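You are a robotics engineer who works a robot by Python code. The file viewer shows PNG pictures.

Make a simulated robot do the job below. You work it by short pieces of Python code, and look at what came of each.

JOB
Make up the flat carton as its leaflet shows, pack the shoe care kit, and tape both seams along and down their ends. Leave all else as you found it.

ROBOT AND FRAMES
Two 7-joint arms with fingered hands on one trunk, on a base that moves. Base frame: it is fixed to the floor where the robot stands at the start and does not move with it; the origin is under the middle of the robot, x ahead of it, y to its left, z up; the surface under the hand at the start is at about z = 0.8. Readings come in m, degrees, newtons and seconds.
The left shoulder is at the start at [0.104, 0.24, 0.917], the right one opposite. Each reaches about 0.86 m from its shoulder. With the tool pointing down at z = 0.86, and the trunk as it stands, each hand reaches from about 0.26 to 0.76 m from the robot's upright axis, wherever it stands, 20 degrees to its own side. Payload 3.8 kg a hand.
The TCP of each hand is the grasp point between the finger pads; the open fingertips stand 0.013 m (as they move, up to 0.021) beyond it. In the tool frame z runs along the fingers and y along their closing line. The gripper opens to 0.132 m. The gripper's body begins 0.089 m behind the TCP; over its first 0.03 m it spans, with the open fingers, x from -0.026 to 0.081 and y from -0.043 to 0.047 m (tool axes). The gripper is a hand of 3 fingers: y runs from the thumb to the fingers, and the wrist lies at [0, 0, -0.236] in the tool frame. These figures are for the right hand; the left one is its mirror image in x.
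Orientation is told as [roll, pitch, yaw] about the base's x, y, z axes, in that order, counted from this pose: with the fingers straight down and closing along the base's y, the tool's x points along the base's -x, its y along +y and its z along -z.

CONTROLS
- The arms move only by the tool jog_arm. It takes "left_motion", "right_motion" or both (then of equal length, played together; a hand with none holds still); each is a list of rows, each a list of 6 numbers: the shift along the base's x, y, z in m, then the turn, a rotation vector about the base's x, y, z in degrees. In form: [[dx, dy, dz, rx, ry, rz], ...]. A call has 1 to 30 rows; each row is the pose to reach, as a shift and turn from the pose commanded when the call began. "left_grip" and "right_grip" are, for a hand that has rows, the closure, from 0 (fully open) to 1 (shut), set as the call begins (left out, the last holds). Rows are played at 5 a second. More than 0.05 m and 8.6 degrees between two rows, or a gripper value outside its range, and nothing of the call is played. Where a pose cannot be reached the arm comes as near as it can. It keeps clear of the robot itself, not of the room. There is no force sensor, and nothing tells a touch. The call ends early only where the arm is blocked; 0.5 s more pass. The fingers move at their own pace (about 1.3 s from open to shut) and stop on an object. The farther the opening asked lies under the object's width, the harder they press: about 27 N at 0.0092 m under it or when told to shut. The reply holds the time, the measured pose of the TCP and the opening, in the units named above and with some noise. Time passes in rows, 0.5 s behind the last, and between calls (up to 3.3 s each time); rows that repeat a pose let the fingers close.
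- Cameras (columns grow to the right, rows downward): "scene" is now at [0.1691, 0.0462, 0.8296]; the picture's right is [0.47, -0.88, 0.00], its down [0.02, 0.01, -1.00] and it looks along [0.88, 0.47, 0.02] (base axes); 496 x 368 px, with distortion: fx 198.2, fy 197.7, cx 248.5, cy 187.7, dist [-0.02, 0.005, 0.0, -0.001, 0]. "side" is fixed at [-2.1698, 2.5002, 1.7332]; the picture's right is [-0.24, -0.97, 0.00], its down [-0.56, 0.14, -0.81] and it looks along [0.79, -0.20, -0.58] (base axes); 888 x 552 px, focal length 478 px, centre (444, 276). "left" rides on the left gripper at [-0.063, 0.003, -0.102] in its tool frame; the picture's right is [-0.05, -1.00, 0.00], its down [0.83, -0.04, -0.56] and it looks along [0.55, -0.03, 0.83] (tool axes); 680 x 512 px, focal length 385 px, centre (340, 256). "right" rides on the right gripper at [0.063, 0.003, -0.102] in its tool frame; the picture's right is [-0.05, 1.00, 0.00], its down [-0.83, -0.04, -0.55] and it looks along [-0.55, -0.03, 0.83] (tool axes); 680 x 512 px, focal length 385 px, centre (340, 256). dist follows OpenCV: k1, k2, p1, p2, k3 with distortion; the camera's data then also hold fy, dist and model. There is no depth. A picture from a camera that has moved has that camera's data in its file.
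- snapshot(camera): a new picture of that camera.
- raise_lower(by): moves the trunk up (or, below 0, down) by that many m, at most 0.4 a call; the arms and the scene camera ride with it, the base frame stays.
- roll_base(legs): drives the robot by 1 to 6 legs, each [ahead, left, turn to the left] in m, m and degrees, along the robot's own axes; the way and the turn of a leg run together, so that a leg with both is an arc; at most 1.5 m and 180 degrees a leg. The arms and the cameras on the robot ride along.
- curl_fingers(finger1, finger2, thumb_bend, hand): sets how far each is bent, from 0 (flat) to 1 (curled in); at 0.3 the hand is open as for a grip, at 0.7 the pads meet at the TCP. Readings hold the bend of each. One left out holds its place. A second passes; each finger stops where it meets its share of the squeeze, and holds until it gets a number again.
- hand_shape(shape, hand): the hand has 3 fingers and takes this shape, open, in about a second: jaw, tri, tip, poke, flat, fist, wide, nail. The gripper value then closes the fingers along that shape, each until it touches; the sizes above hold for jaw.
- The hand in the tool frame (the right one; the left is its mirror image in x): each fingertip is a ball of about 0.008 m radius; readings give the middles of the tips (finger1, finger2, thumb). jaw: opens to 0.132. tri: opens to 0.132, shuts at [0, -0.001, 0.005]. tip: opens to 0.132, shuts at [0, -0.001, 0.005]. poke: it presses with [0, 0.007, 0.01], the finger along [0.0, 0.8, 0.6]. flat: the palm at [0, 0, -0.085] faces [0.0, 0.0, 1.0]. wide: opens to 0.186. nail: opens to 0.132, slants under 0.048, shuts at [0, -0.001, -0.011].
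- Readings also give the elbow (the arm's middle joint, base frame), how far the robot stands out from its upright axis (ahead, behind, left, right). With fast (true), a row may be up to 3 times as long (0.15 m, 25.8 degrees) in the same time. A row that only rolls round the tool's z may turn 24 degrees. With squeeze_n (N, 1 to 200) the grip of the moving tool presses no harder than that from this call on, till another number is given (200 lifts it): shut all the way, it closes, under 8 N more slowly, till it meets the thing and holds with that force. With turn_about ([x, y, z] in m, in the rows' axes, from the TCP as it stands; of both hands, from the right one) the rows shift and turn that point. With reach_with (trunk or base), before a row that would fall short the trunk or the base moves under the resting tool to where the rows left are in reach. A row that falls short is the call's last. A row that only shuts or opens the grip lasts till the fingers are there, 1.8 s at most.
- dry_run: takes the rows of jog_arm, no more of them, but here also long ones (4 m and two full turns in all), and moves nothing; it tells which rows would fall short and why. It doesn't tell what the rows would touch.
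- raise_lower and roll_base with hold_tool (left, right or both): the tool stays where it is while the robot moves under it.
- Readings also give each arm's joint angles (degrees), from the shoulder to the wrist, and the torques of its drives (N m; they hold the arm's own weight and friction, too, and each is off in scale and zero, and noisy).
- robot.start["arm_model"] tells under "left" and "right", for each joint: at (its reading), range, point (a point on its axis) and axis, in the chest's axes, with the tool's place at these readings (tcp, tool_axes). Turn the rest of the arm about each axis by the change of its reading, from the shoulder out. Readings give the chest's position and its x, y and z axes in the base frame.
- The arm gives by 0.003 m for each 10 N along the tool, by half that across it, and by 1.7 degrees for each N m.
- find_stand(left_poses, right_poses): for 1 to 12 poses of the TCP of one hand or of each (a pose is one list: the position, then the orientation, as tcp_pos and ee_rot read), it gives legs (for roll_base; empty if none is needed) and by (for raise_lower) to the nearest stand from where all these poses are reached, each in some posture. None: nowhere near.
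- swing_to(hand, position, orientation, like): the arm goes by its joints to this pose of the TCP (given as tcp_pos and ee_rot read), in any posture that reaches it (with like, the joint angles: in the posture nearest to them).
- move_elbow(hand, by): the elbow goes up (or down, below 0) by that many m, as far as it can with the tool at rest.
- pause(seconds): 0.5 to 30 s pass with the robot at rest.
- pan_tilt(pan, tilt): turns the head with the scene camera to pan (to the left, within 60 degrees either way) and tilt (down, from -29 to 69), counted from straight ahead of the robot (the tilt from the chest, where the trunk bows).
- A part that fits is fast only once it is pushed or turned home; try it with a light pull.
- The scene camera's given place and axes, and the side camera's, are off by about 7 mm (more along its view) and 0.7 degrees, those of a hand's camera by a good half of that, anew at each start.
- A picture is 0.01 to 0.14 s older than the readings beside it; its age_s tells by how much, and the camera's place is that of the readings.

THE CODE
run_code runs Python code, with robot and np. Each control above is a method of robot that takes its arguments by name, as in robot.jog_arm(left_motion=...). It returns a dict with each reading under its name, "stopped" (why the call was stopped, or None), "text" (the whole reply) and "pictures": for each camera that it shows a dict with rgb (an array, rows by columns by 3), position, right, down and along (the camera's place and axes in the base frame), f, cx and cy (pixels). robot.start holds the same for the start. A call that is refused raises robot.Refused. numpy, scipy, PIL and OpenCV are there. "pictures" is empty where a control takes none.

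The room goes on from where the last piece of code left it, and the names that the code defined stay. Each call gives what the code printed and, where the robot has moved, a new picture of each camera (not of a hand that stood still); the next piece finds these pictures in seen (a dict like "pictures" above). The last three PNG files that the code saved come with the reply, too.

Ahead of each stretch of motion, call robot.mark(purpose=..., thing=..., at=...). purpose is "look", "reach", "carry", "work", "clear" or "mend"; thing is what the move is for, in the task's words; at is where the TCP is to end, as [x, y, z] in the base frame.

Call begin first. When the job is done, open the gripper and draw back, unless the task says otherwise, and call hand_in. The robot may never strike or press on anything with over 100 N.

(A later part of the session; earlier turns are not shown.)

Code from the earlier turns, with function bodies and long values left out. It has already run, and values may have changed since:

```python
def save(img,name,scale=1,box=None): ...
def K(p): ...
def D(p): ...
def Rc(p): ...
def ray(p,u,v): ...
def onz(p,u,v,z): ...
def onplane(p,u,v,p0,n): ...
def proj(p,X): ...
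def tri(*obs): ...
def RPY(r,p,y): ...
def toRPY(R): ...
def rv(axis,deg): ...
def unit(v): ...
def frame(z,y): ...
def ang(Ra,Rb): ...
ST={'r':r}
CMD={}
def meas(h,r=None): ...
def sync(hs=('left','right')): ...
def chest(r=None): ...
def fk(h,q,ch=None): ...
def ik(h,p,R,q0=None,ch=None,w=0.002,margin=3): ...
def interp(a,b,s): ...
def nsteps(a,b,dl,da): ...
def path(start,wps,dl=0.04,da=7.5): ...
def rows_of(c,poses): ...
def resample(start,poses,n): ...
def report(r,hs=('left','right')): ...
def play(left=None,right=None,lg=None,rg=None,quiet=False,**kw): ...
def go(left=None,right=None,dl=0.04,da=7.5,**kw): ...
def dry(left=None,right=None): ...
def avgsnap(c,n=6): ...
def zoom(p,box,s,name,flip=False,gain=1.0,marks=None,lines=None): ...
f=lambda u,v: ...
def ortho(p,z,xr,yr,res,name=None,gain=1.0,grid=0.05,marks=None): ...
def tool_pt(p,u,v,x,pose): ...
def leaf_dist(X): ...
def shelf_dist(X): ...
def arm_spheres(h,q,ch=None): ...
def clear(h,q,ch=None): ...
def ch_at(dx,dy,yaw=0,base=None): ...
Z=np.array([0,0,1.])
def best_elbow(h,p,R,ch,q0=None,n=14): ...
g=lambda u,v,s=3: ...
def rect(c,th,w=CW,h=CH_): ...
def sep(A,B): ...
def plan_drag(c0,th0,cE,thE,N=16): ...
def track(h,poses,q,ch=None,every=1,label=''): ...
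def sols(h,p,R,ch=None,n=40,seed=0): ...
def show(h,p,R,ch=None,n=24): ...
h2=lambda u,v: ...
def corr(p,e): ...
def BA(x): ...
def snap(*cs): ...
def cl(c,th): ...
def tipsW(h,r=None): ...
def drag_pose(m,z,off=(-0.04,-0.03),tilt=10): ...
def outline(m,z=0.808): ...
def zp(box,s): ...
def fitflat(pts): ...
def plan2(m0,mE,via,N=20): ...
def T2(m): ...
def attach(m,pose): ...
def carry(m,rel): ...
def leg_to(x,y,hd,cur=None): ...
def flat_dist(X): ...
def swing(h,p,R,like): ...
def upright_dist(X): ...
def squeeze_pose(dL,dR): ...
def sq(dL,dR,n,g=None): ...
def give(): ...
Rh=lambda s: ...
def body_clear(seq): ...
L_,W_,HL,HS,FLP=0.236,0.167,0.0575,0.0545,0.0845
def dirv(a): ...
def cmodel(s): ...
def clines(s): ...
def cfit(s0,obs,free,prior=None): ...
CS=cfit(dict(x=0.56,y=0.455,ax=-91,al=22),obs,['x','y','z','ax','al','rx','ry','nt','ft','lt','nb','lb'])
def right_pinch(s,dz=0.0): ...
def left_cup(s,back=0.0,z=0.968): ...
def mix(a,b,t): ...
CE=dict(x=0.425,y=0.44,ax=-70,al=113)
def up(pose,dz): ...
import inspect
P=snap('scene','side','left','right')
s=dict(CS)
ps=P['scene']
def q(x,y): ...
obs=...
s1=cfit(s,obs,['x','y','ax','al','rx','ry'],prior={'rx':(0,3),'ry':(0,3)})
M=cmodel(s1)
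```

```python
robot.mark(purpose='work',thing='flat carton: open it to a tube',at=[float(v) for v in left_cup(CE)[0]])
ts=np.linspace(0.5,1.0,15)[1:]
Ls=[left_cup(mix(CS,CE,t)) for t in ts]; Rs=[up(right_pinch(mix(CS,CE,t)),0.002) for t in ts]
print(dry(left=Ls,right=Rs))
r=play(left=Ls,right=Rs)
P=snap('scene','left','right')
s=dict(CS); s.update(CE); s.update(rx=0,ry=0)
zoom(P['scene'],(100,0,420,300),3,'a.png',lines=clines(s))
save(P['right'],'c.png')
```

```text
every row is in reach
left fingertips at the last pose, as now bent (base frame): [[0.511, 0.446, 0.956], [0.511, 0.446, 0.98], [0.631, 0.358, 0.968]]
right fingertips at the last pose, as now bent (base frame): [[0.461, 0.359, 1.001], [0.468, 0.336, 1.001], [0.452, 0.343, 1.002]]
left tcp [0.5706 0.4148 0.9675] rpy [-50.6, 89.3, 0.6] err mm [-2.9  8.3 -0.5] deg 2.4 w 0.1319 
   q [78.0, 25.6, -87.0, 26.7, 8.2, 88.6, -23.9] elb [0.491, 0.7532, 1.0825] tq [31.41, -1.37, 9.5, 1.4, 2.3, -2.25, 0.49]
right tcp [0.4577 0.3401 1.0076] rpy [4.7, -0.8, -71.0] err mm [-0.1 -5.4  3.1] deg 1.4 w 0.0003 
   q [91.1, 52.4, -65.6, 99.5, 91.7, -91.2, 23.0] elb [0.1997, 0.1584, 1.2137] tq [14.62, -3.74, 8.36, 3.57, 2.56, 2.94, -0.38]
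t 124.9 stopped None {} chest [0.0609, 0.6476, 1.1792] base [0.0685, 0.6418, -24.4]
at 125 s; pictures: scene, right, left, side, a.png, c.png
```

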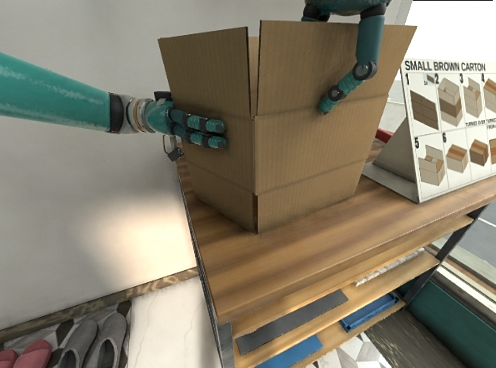

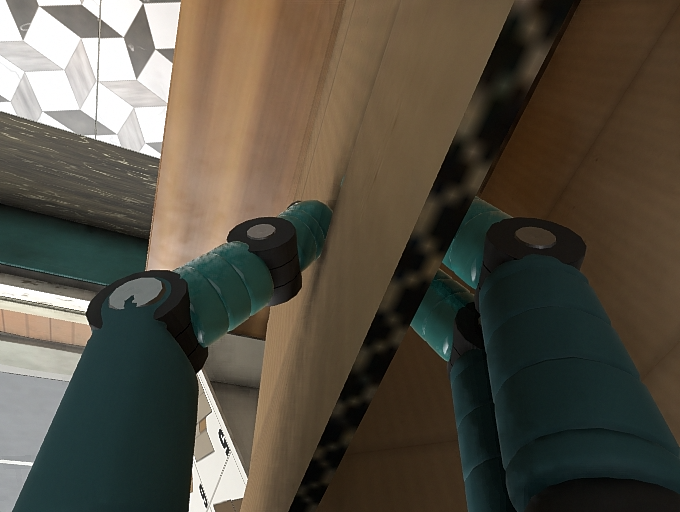

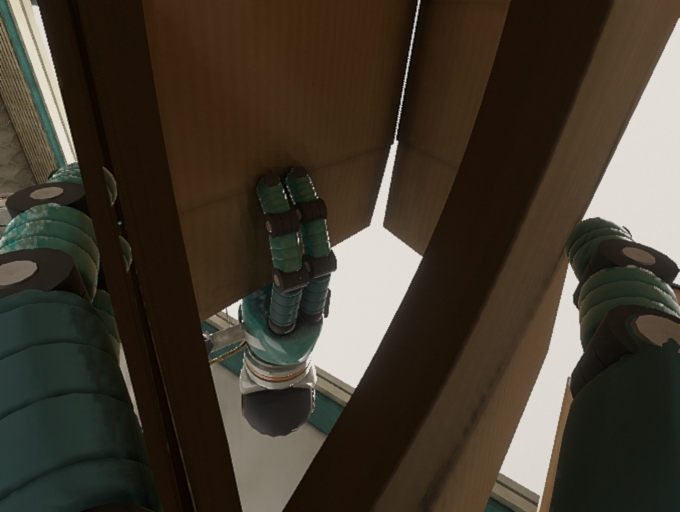

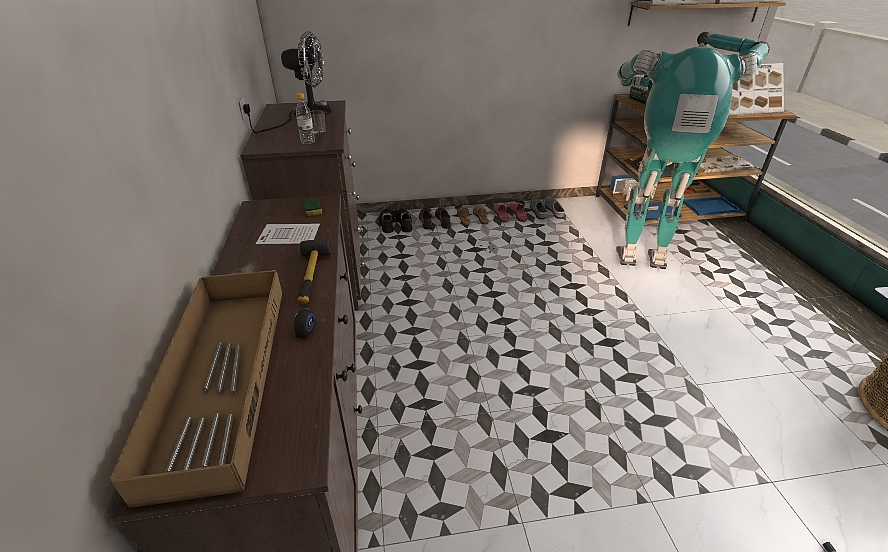

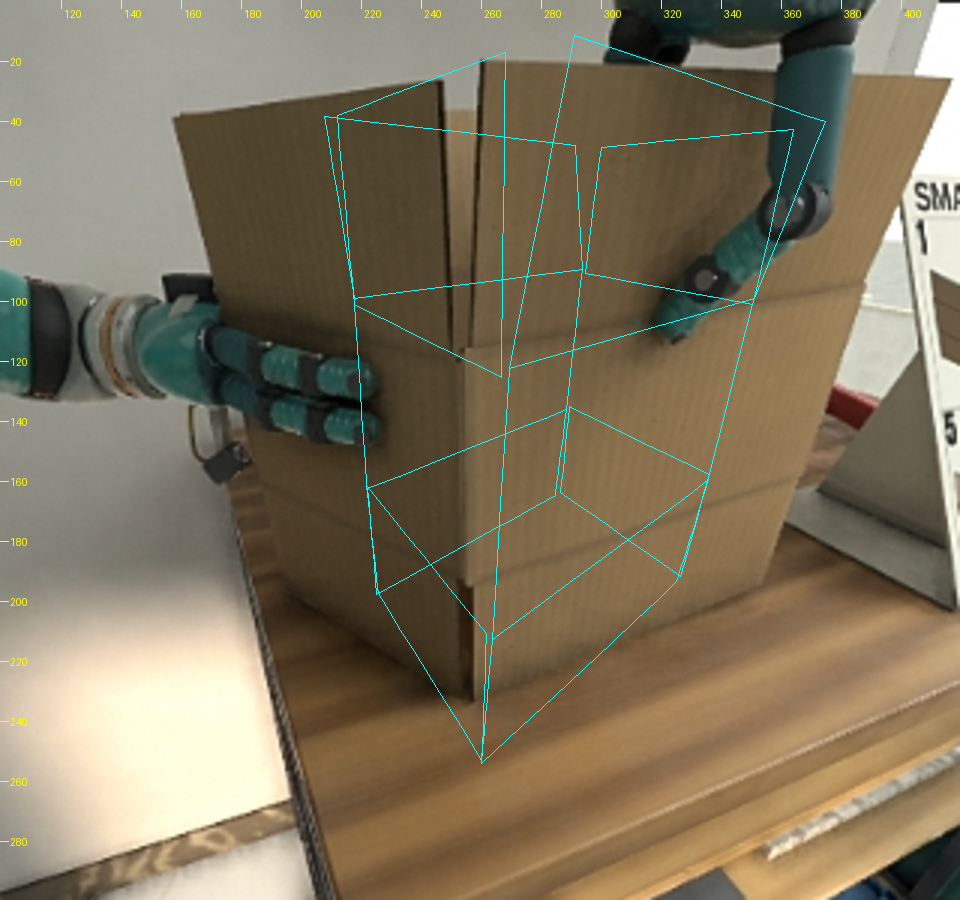

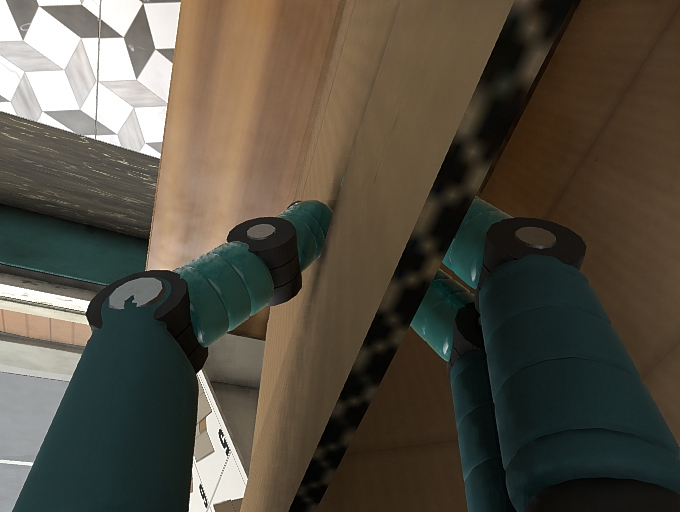

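```python
ps=P['scene']
def q(x,y): return (100+x/3-0.5,0+y/3-0.5)
obs=[(ps,'nbe0',q(474,699)),(ps,'nbe1',q(762,581)),(ps,'lbe1',q(458,697)),(ps,'lbe0',q(286,595)),(ps,'nbh0',q(470,582)),(ps,'nth0',q(467,348)),(ps,'nth1',q(864,282)),(ps,'nbh1',q(800,474)),(ps,'lbh0',q(258,481)),(ps,'nte0',q(483,59)),(ps,'nte1',q(951,79)),(ps,'lte0',q(175,117)),(ps,'lte1',q(440,80))]
s.update(ax=-95,al=65,x=0.47,y=0.43)
s1=cfit(s,obs,['x','y','z','ax','al','rx','ry','nt','lt','nb','lb'],prior={'rx':(0,3),'ry':(0,3),'z':(0.941,0.002),'nb':(-2,2),'lb':(-2,2)})
zoom(ps,(100,0,420,300),3,'a.png',lines=clines(s1))
M=cmodel(s1); print({k:np.round(M[k],3) for k in 'ABCD'})
print(tipsW('left'),tipsW('right'))
zoom(P['left'],(0,0,680,512),1.4,'b.png',lines=clines(s1))
zoom(P['right'],(0,0,680,512),1.4,'c.png',lines=clines(s1))
```

```text
{'x': 0.4679, 'y': 0.4294, 'ax': -91.9, 'al': 65.5, 'z': 0.9473, 'rx': 1.3, 'ry': -3.4, 'nt': 7.3, 'ft': 11.5, 'lt': 3.0, 'nb': -0.7, 'lb': 2.5} res [0.6 1.4 1.3 0.5 0.1 1.4 0.3 1.5 2.8 1.5 0.5 0.6 0.8]
{'A': array([0.468, 0.429, 0.941]), 'B': array([0.46 , 0.194, 0.955]), 'C': array([0.614, 0.258, 0.954]), 'D': array([0.622, 0.493, 0.94 ])}
[[0.508  0.4617 0.955 ]
 [0.5067 0.4625 0.9796]
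 [0.6289 0.3642 0.9683]] [[0.4648 0.355  1.0023]
 [0.4647 0.3296 1.0041]
 [0.4504 0.3378 1.0032]]
at 125 s; pictures: a.png, b.png, c.png
```

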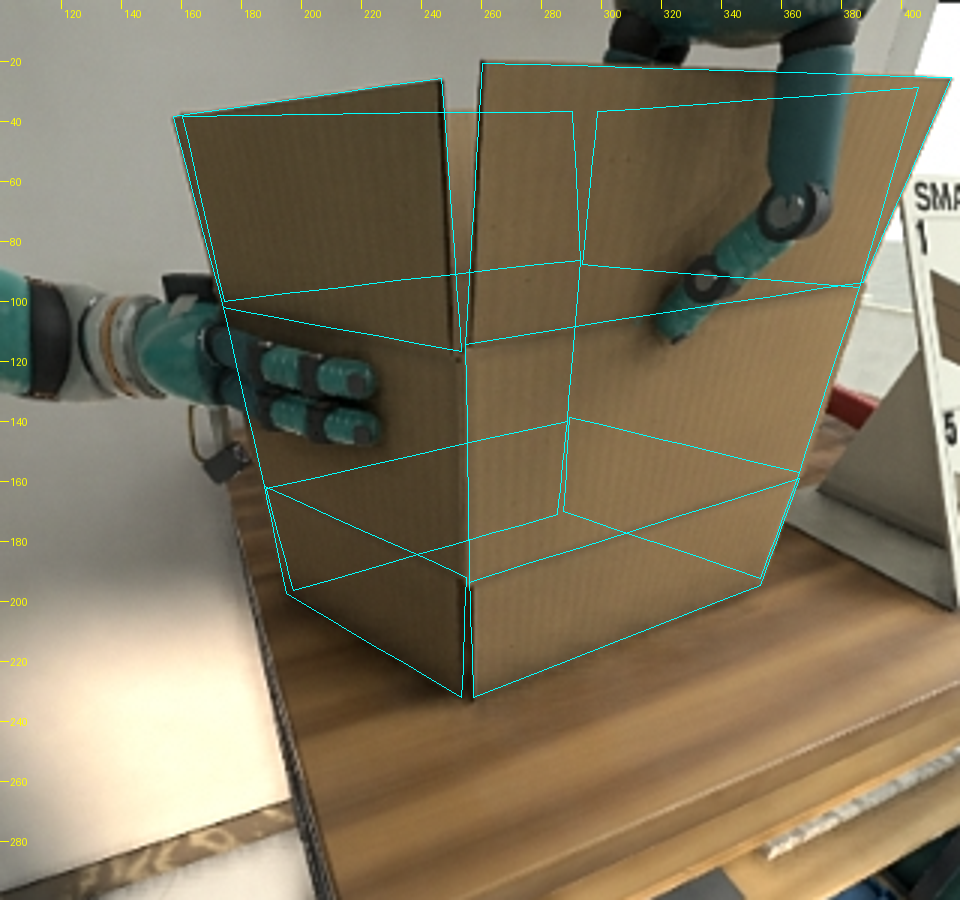

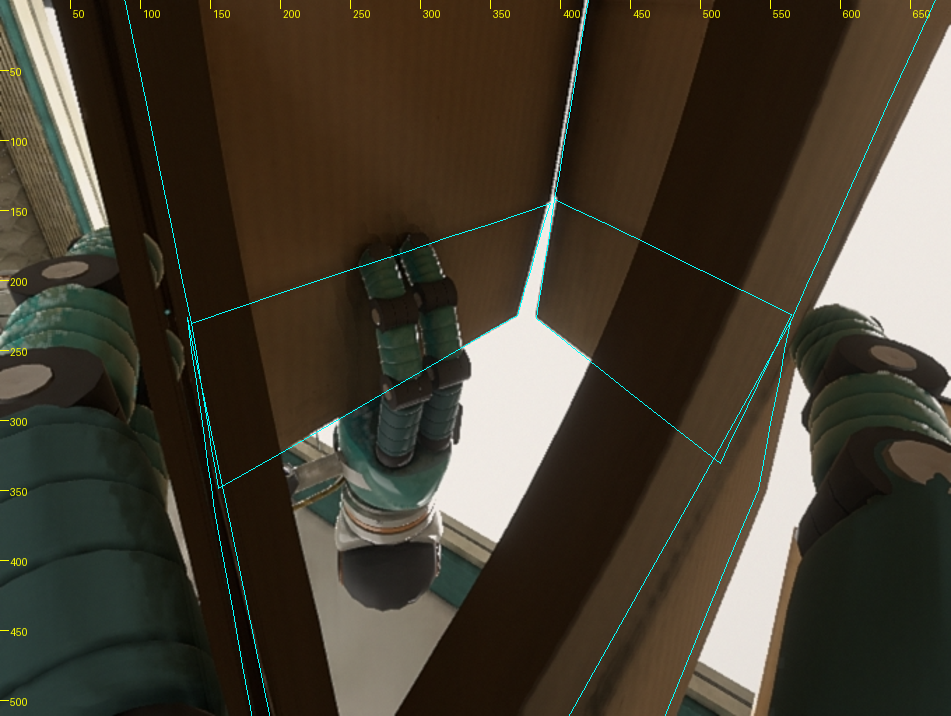

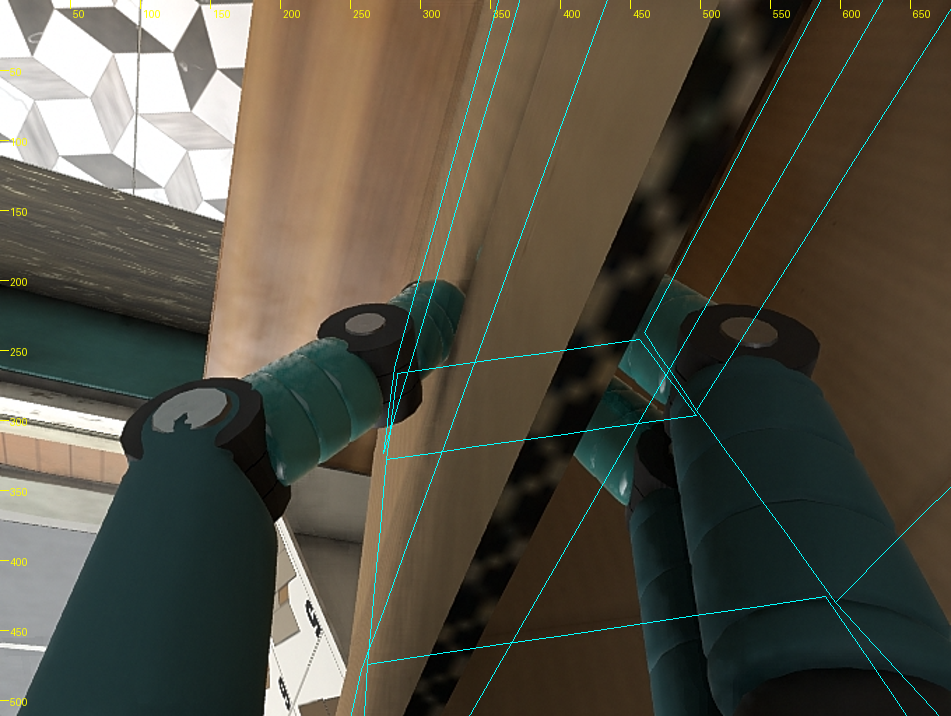

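```python
r=robot.curl_fingers(finger1=0.0,finger2=0.0,thumb_bend=0.0,hand='left'); ST['r']=r
report(r,['left','right']); print(r['left_fingertips'],r['left_bend'])
P=snap('scene','left','right')
zoom(P['scene'],(100,0,420,300),3,'a.png',lines=clines(s1))
```

```text
left tcp [0.5734 0.4071 0.9672] rpy [164.4, 89.8, -142.1] err mm [-0.1  0.6 -0.8] deg 0.2 w 0.1895 
   q [77.8, 26.6, -86.5, 29.7, 9.1, 84.7, -23.7] elb [0.4917, 0.7586, 1.0832] tq [24.64, 3.09, 6.2, 0.58, 0.75, 0.07, 0.05]
right tcp [0.4592 0.3461 1.0054] rpy [4.9, -0.1, -70.1] err mm [1.4 0.6 0.9] deg 0.3 w 0.0002 
   q [91.0, 51.8, -65.6, 99.5, 92.0, -90.7, 22.8] elb [0.1989, 0.1581, 1.2093] tq [14.56, 4.46, 7.63, -0.06, 0.26, 0.45, -0.29]
t 125.8 stopped None {} chest [0.0609, 0.6475, 1.1792] base [0.0685, 0.6418, -24.4]
[[-0.0113, 0.1093, -0.0195], [0.0118, 0.1081, -0.0171], [0.0007, -0.0947, -0.0078]] [0.0, 0.0, 0.02]
at 126 s; pictures: scene, right, left, side, a.png
```

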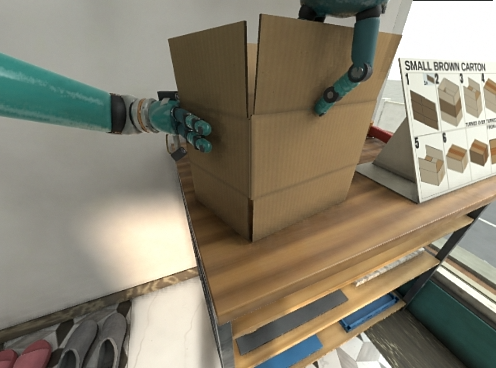

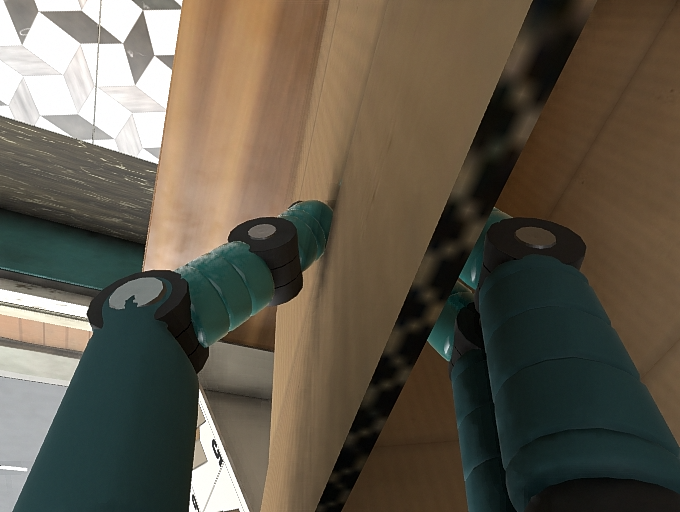

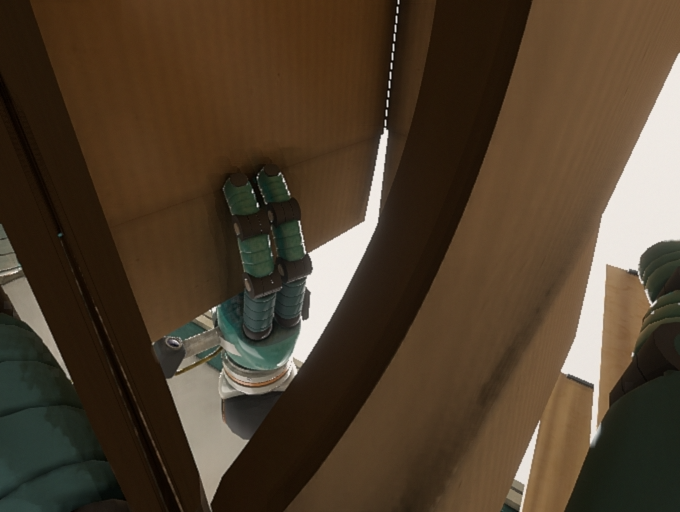

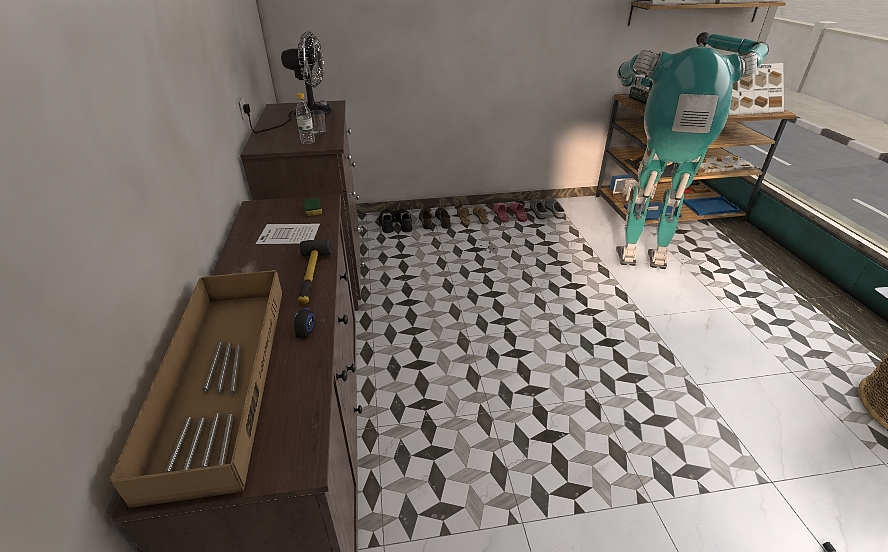

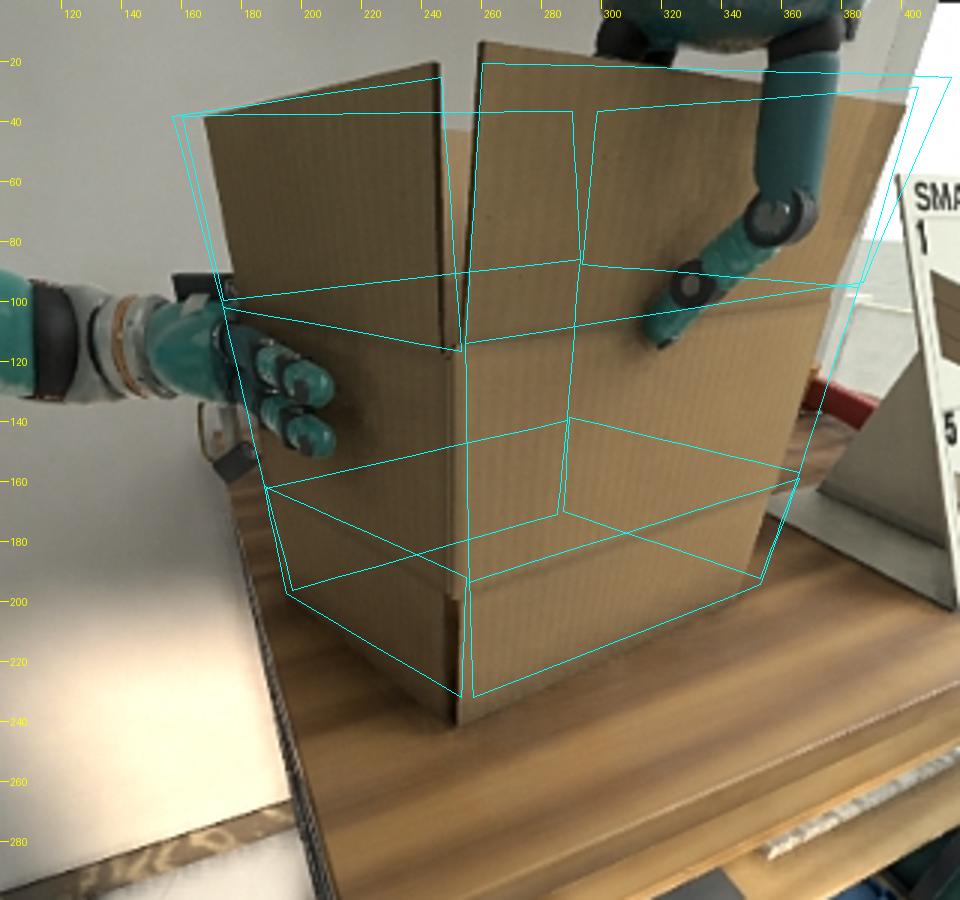

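```python
ps=P['scene']
obs=[(ps,'nbe0',q(460,724)),(ps,'nbe1',q(742,591)),(ps,'lbe1',q(445,724)),(ps,'lbe0',q(290,594)),(ps,'nbh0',q(458,600)),(ps,'nth0',q(458,345)),(ps,'nth1',q(829,302)),(ps,'nte0',q(483,41)),(ps,'nte1',q(905,105)),(ps,'lte0',q(204,117)),(ps,'lte1',q(436,63))]
s2=cfit(s1,obs,['x','y','z','ax','al','rx','ry','nt','lt','nb','lb'],prior={'rx':(0,3),'ry':(0,3),'z':(0.941,0.002),'nb':(-1,2),'lb':(0,2)})
zoom(ps,(100,0,420,300),3,'a.png',lines=clines(s2))
M=cmodel(s2); print({k:np.round(M[k],3) for k in 'ABCD'})
p,R=meas('left'); print('D in tool',R.T@(M['D']-p))
print(tipsW('left'),tipsW('right'))
zoom(P['left'],(0,0,680,512),1.4,'b.png',lines=clines(s2))
```

```text
{'x': 0.4569, 'y': 0.4404, 'ax': -87.2, 'al': 77.3, 'z': 0.9427, 'rx': -0.8, 'ry': -0.5, 'nt': 6.5, 'ft': 11.5, 'lt': 3.5, 'nb': -0.3, 'lb': 2.2} res [0.2 3.6 0.6 1.5 0.3 0.4 1.  1.7 0.2 0.3 0.4]
{'A': array([0.457, 0.44 , 0.943]), 'B': array([0.468, 0.205, 0.945]), 'C': array([0.629, 0.249, 0.942]), 'D': array([0.618, 0.485, 0.94 ])}
D in tool [-0.0265  0.0106 -0.0891]
[[0.4971 0.4878 0.9559]
 [0.4967 0.4852 0.979 ]
 [0.6542 0.357  0.9678]] [[0.465  0.3613 1.0012]
 [0.4671 0.336  1.0023]
 [0.452  0.3431 1.0015]]
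at 126 s; pictures: a.png, b.png
```

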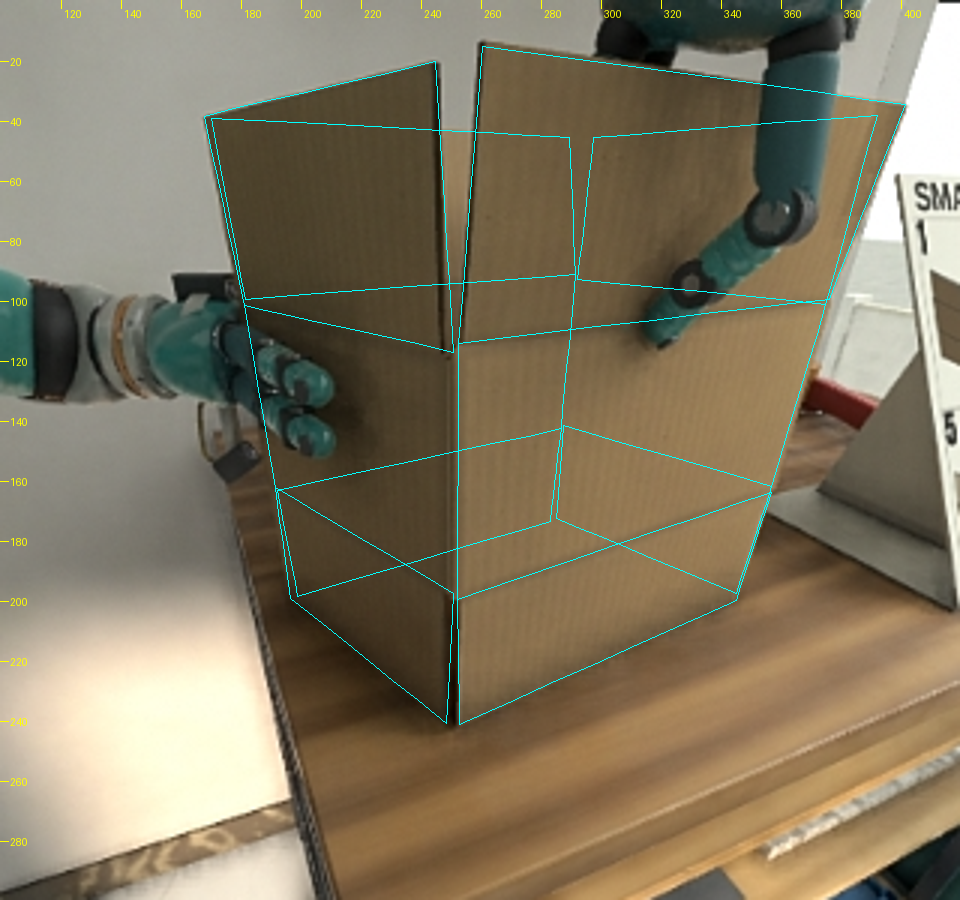

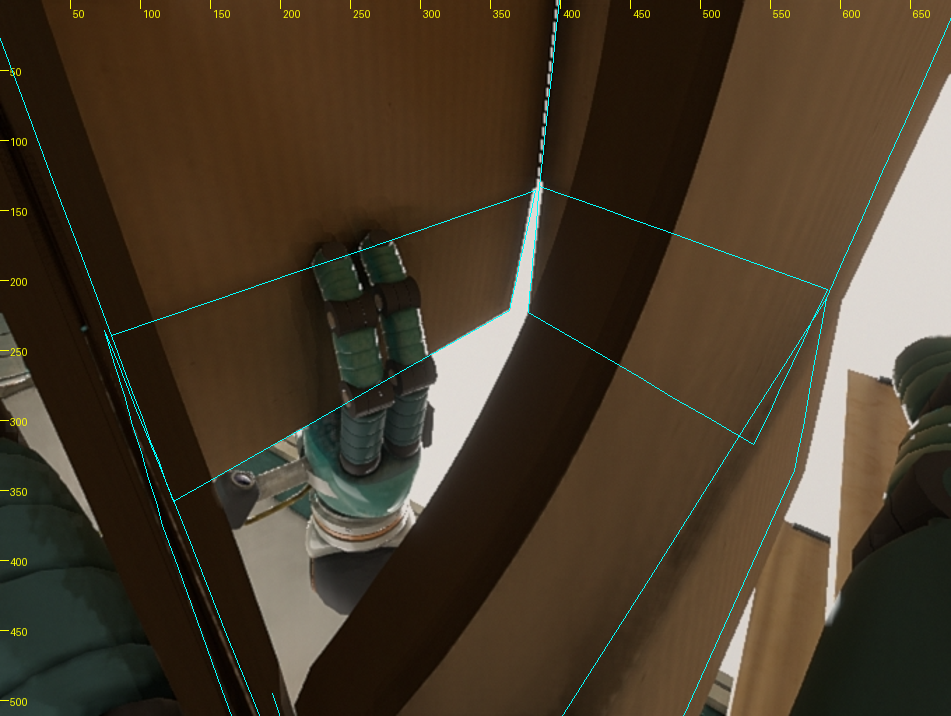

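```python
Q=meas('right')[0][:2]
def Dfor(ax,al,sq=0.094):
    A=Q-sq*dirv(ax)[:2]+0.0015*np.cross(Z,dirv(ax))[:2]; return A-W_*dirv(ax-al)[:2]
print(Dfor(-87.2,77.3),Dfor(-70,114))
def palm_pose(Dxy,yaw,pitch,z,c=(0.02,0.0106,-0.089)):
    b=dirv(yaw); y=-np.cross(Z,b); zt=b*np.cos(np.radians(pitch))-Z*np.sin(np.radians(pitch)); R=frame(zt,y)
    return np.r_[Dxy,z]-R@np.array(c),R
print(palm_pose(Dfor(-87.2,77.3),-126.5,0,0.988),CMD['left'])
D0=(CMD['left'][0]+CMD['left'][1]@np.array([0.02,0.0106,-0.089]))[:2]
D1=Dfor(-70,114)
def stage(t): return palm_pose(D0+(D1-D0)*t,-126.5+1.5*t,38*min(1,t/0.75),0.988-0.006*t)
Ls=[stage(t) for t in np.linspace(0,1,11)[1:]]
print(dry(left=Ls))
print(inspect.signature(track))
print(ST['r']['left_joint angles'])
print([ (j['range']) for j in robot.start['arm_model']['left']['joints']] if 'joints' in robot.start['arm_model']['left'] else robot.start['arm_model']['left'])
```

```text
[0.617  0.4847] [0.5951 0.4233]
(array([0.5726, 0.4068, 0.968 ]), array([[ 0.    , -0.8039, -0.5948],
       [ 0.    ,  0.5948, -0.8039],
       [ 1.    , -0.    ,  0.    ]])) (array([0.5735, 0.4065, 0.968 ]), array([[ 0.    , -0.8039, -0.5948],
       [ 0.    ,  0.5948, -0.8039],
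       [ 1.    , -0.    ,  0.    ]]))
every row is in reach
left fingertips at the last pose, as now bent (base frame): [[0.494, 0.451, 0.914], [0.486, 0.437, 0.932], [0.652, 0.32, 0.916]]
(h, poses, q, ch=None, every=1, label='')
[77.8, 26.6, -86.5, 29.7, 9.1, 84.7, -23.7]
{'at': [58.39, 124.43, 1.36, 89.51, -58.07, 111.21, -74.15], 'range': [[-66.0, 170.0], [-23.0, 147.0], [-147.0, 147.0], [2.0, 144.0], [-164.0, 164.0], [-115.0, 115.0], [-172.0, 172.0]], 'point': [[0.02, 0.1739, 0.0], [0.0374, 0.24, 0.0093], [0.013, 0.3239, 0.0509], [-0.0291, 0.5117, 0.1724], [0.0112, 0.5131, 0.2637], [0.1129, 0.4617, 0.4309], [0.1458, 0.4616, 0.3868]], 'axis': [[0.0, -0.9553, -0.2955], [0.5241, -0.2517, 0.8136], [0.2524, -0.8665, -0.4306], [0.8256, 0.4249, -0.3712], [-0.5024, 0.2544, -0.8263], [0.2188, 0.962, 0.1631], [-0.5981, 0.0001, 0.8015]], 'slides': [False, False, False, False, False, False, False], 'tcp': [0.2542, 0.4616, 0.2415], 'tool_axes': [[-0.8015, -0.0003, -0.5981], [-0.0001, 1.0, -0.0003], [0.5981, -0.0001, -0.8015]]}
at 126 s; pictures: scene, side
```

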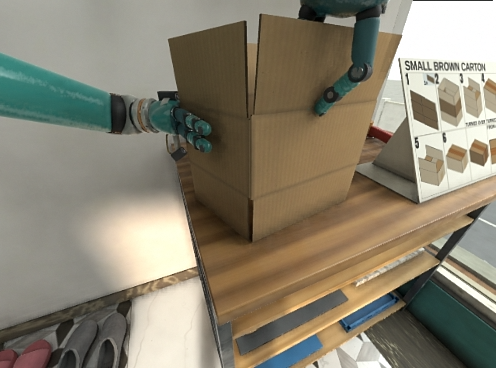

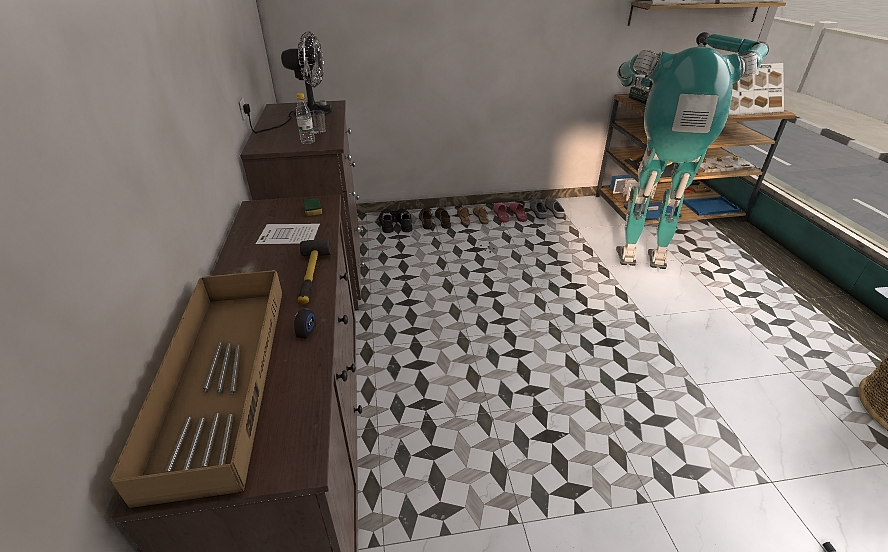

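```python
robot.mark(purpose='work',thing='flat carton: open it to a tube',at=[float(v) for v in Ls[-1][0]])
r=play(left=Ls[:8])
P=snap('scene','left','right')
s=dict(s2); s.update(ax=-73,al=106,x=Q[0]-0.094*dirv(-73)[0],y=Q[1]-0.094*dirv(-73)[1])
zoom(P['scene'],(100,0,420,300),3,'a.png',lines=clines(s))
report(r,['right']); print(r['left_fingertips'])
```

```text
left tcp [0.5759 0.384  0.914 ] rpy [0.1, 52.1, 54.6] err mm [1.  1.8 1.4] deg 0.2 w 0.1815 
   q [94.4, 30.4, -106.4, 47.7, -6.9, 59.7, -9.3] elb [0.5031, 0.7464, 1.1715] tq [24.99, 1.84, 6.8, -1.39, 0.51, -0.5, 0.19]
t 127.9 stopped None {} chest [0.0611, 0.6476, 1.1791] base [0.0685, 0.6418, -24.4]
right tcp [0.4583 0.3444 1.0058] rpy [4.8, -0.2, -69.9] err mm [ 0.5 -1.1  1.3] deg 0.4 w 0.0006 
   q [91.0, 51.9, -65.7, 99.6, 91.9, -90.8, 22.5] elb [0.1989, 0.1581, 1.2093] tq [15.0, 3.37, 7.79, 0.44, 0.26, 0.87, -0.04]
t 127.9 stopped None {} chest [0.0611, 0.6476, 1.1791] base [0.0685, 0.6418, -24.4]
[[-0.0122, 0.1012, -0.0113], [0.0121, 0.1062, -0.0155], [-0.0004, -0.0942, -0.0078]]
at 128 s; pictures: scene, left, side, a.png
```

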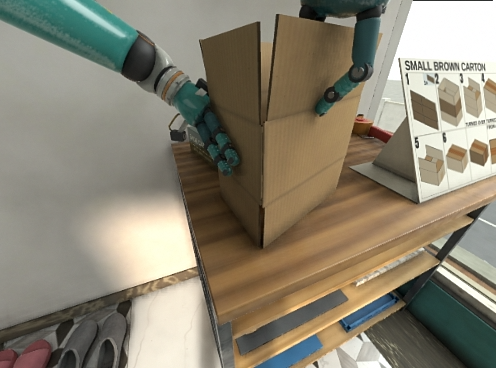

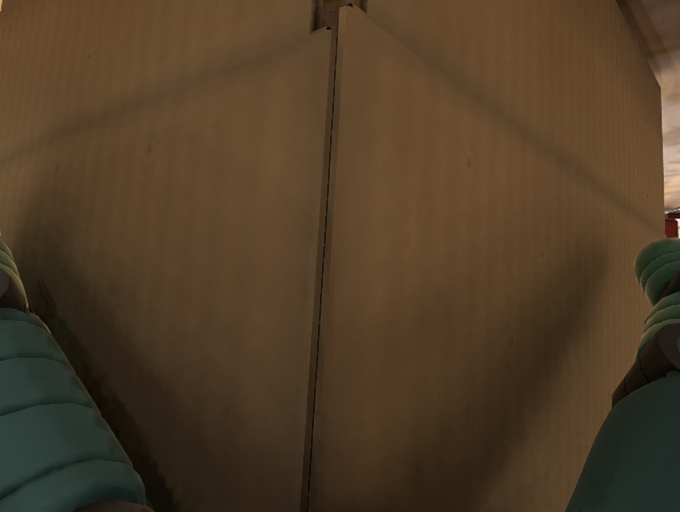

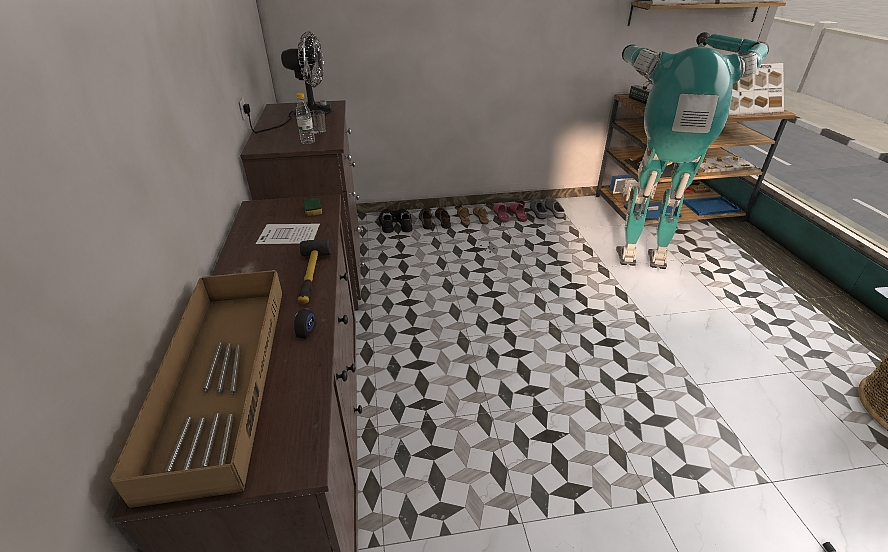

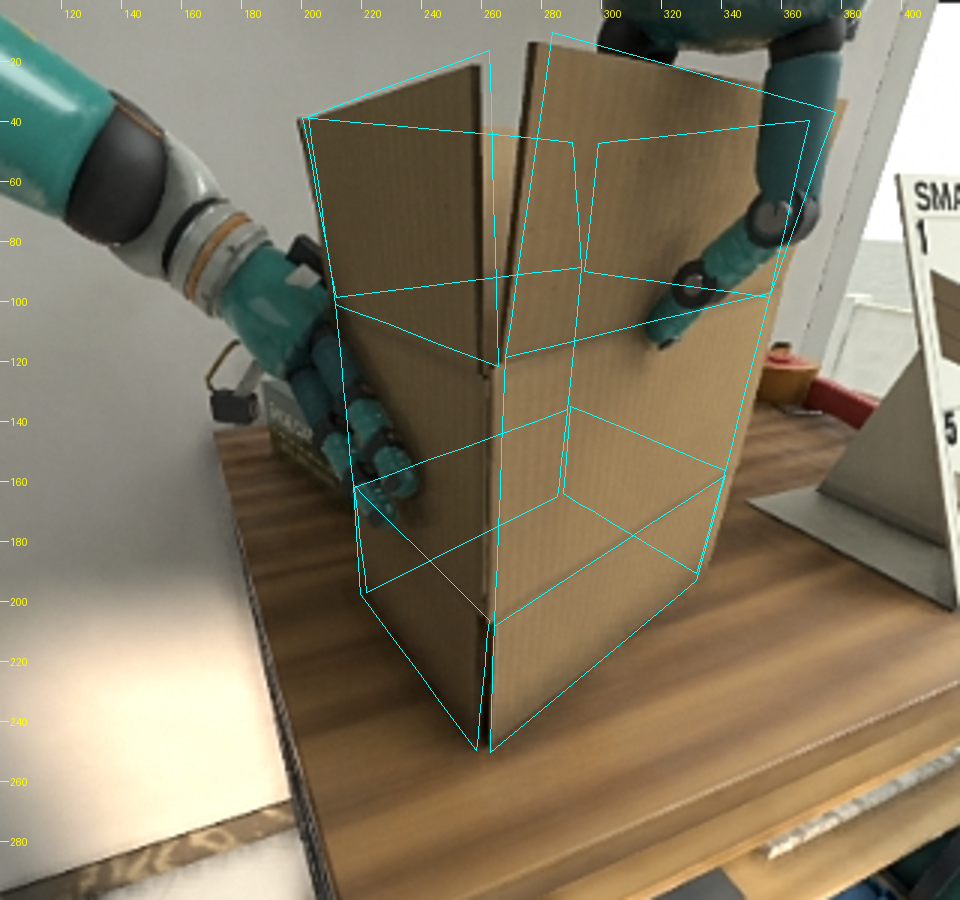

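```python
ps=P['scene']
obs=[(ps,'nbe0',q(491,745)),(ps,'nbe1',q(703,577)),(ps,'lbe1',q(477,745)),(ps,'nbh0',q(491,626)),(ps,'nth0',q(496,366)),(ps,'nte0',q(535,42)),(ps,'nte1',q(848,100)),(ps,'lte0',q(297,119)),(ps,'lte1',q(475,66))]
s3=cfit(s,obs,['x','y','z','ax','al','rx','ry','nt'],prior={'rx':(0,2),'ry':(0,2),'z':(0.941,0.002),'nt':(6.5,1)})
zoom(ps,(100,0,420,300),3,'a.png',lines=clines(s3))
M=cmodel(s3); print({k:np.round(M[k],3) for k in 'ABCD'})
p,R=meas('left'); Dp=M['D'].copy(); Dp[2]=0.984; print('D in tool',R.T@(Dp-p))
T=tipsW('left'); nl=dirv(s3['ax']-s3['al']-90); nf=dirv(s3['ax']+90)
print('finger clear',(T[:2]-M['D'])@nl-0.0095,'thumb',(T[2]-M['D'])@nf-0.0095)
zoom(P['left'],(0,0,680,512),1.4,'b.png',lines=clines(s3))
```

```text
{'x': 0.4351, 'y': 0.4364, 'ax': -75.0, 'al': 103.5, 'z': 0.9442, 'rx': -0.4, 'ry': -2.1, 'nt': 6.5, 'ft': 11.5, 'lt': 3.5, 'nb': -0.3, 'lb': 2.2} res [0.8 0.9 0.2 0.3 0.4 1.4 0.5 0.1 0.7]
{'A': array([0.435, 0.436, 0.94 ]), 'B': array([0.496, 0.209, 0.948]), 'C': array([0.663, 0.213, 0.949]), 'D': array([0.602, 0.441, 0.94 ])}
D in tool [ 0.0175  0.0117 -0.0914]
finger clear [0.0085 0.0022] thumb 0.015356623741446763
at 128 s; pictures: a.png, b.png
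```

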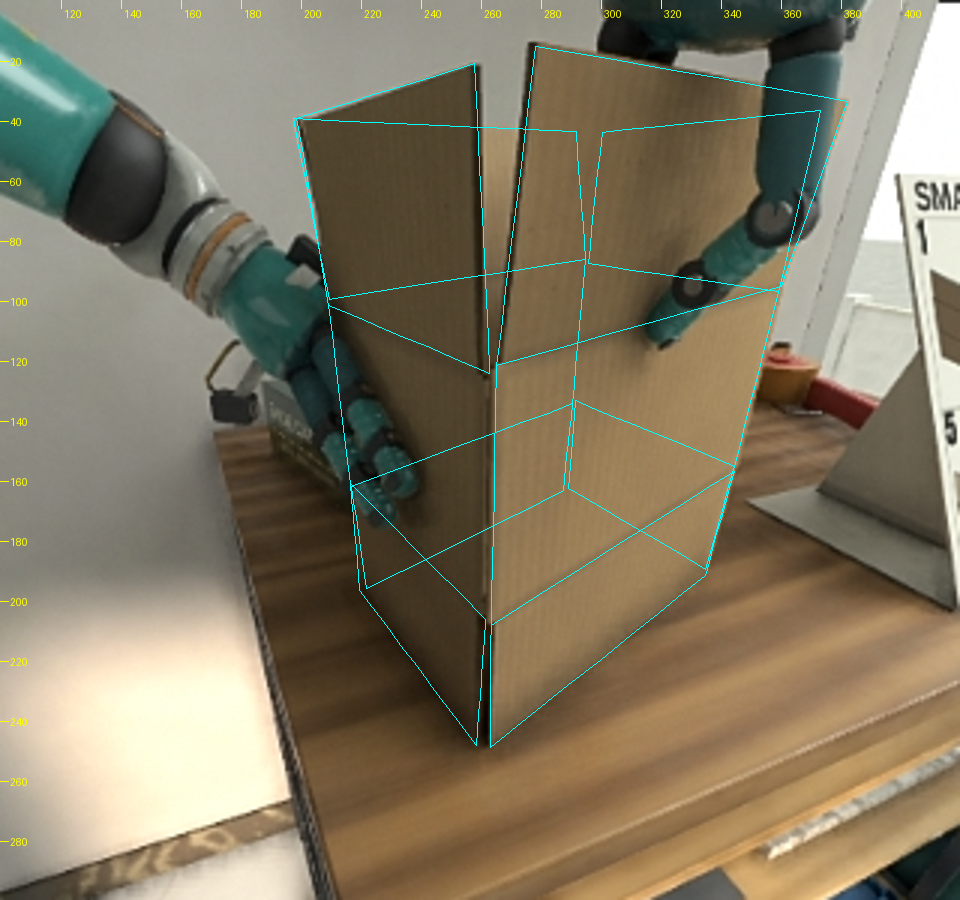

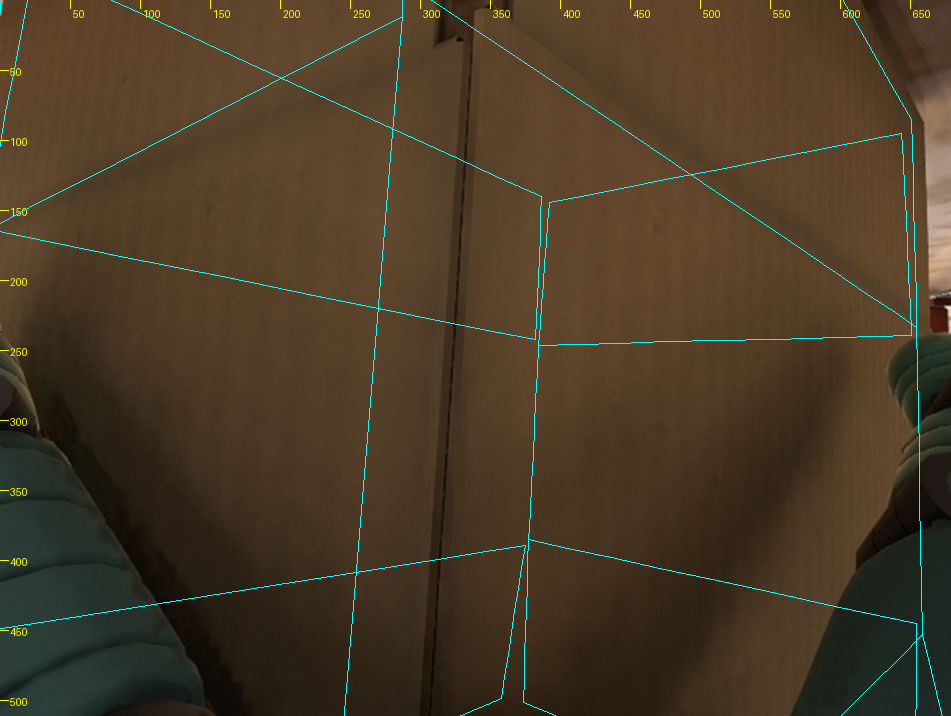

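```python
D2=D1+0.005*unit(Q-D1)
Dn=D0+(D1-D0)*0.8
Ls=[palm_pose(Dn+(D2-Dn)*t,-125.3-2.5*t,38+8*t,0.983) for t in (0.25,0.5,0.75,1.0)]
r=play(left=Ls)
P=snap('scene')
ps=P['scene']
s=dict(s3); s.update(ax=-71,al=114,x=Q[0]-0.094*dirv(-71)[0],y=Q[1]-0.094*dirv(-71)[1])
zoom(ps,(100,0,420,300),3,'a.png',lines=clines(s))
robot.mark(purpose='clear',thing='carton tube',at=[float(v) for v in Ls[-1][0]+np.array([0.012,0.085,0.015])])
r=go(left=[(Ls[-1][0]+np.array([0.012,0.085,0.015]),Ls[-1][1])],dl=0.018)
P=snap('scene','left','right')
s=dict(s3); s.update(ax=-72,al=90,x=Q[0]-0.094*dirv(-72)[0],y=Q[1]-0.094*dirv(-72)[1],ry=0,z=0.941)
zoom(P['scene'],(100,0,420,300),3,'b.png',lines=clines(s))
zoom(P['right'],(0,0,680,512),1.4,'c.png',lines=clines(s))
```

```text
left tcp [0.5709 0.3762 0.9057] rpy [0.3, 44.2, 52.2] err mm [ 0.9 -0.6  0.6] deg 0.4 w 0.1824 
   q [98.1, 26.9, -110.6, 46.1, -11.0, 59.9, -5.3] elb [0.4988, 0.726, 1.184] tq [26.0, 2.41, 6.7, -1.51, 0.46, 0.07, 0.1]
t 129.2 stopped None {} chest [0.0609, 0.6475, 1.1791] base [0.0685, 0.6418, -24.4]
left tcp [0.5832 0.4629 0.9201] rpy [0.0, 44.1, 52.2] err mm [1.2 1.1 0. ] deg 0.1 w 0.1847 
   q [100.5, 42.5, -113.2, 64.4, -11.2, 56.3, -8.8] elb [0.5186, 0.8035, 1.2233] tq [23.94, 3.23, 7.4, -2.92, 0.26, 0.07, 0.08]
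t 130.6 stopped None {} chest [0.0613, 0.6475, 1.1789] base [0.0685, 0.6419, -24.4]
at 131 s; pictures: scene, left, side, a.png, b.png, c.png
```

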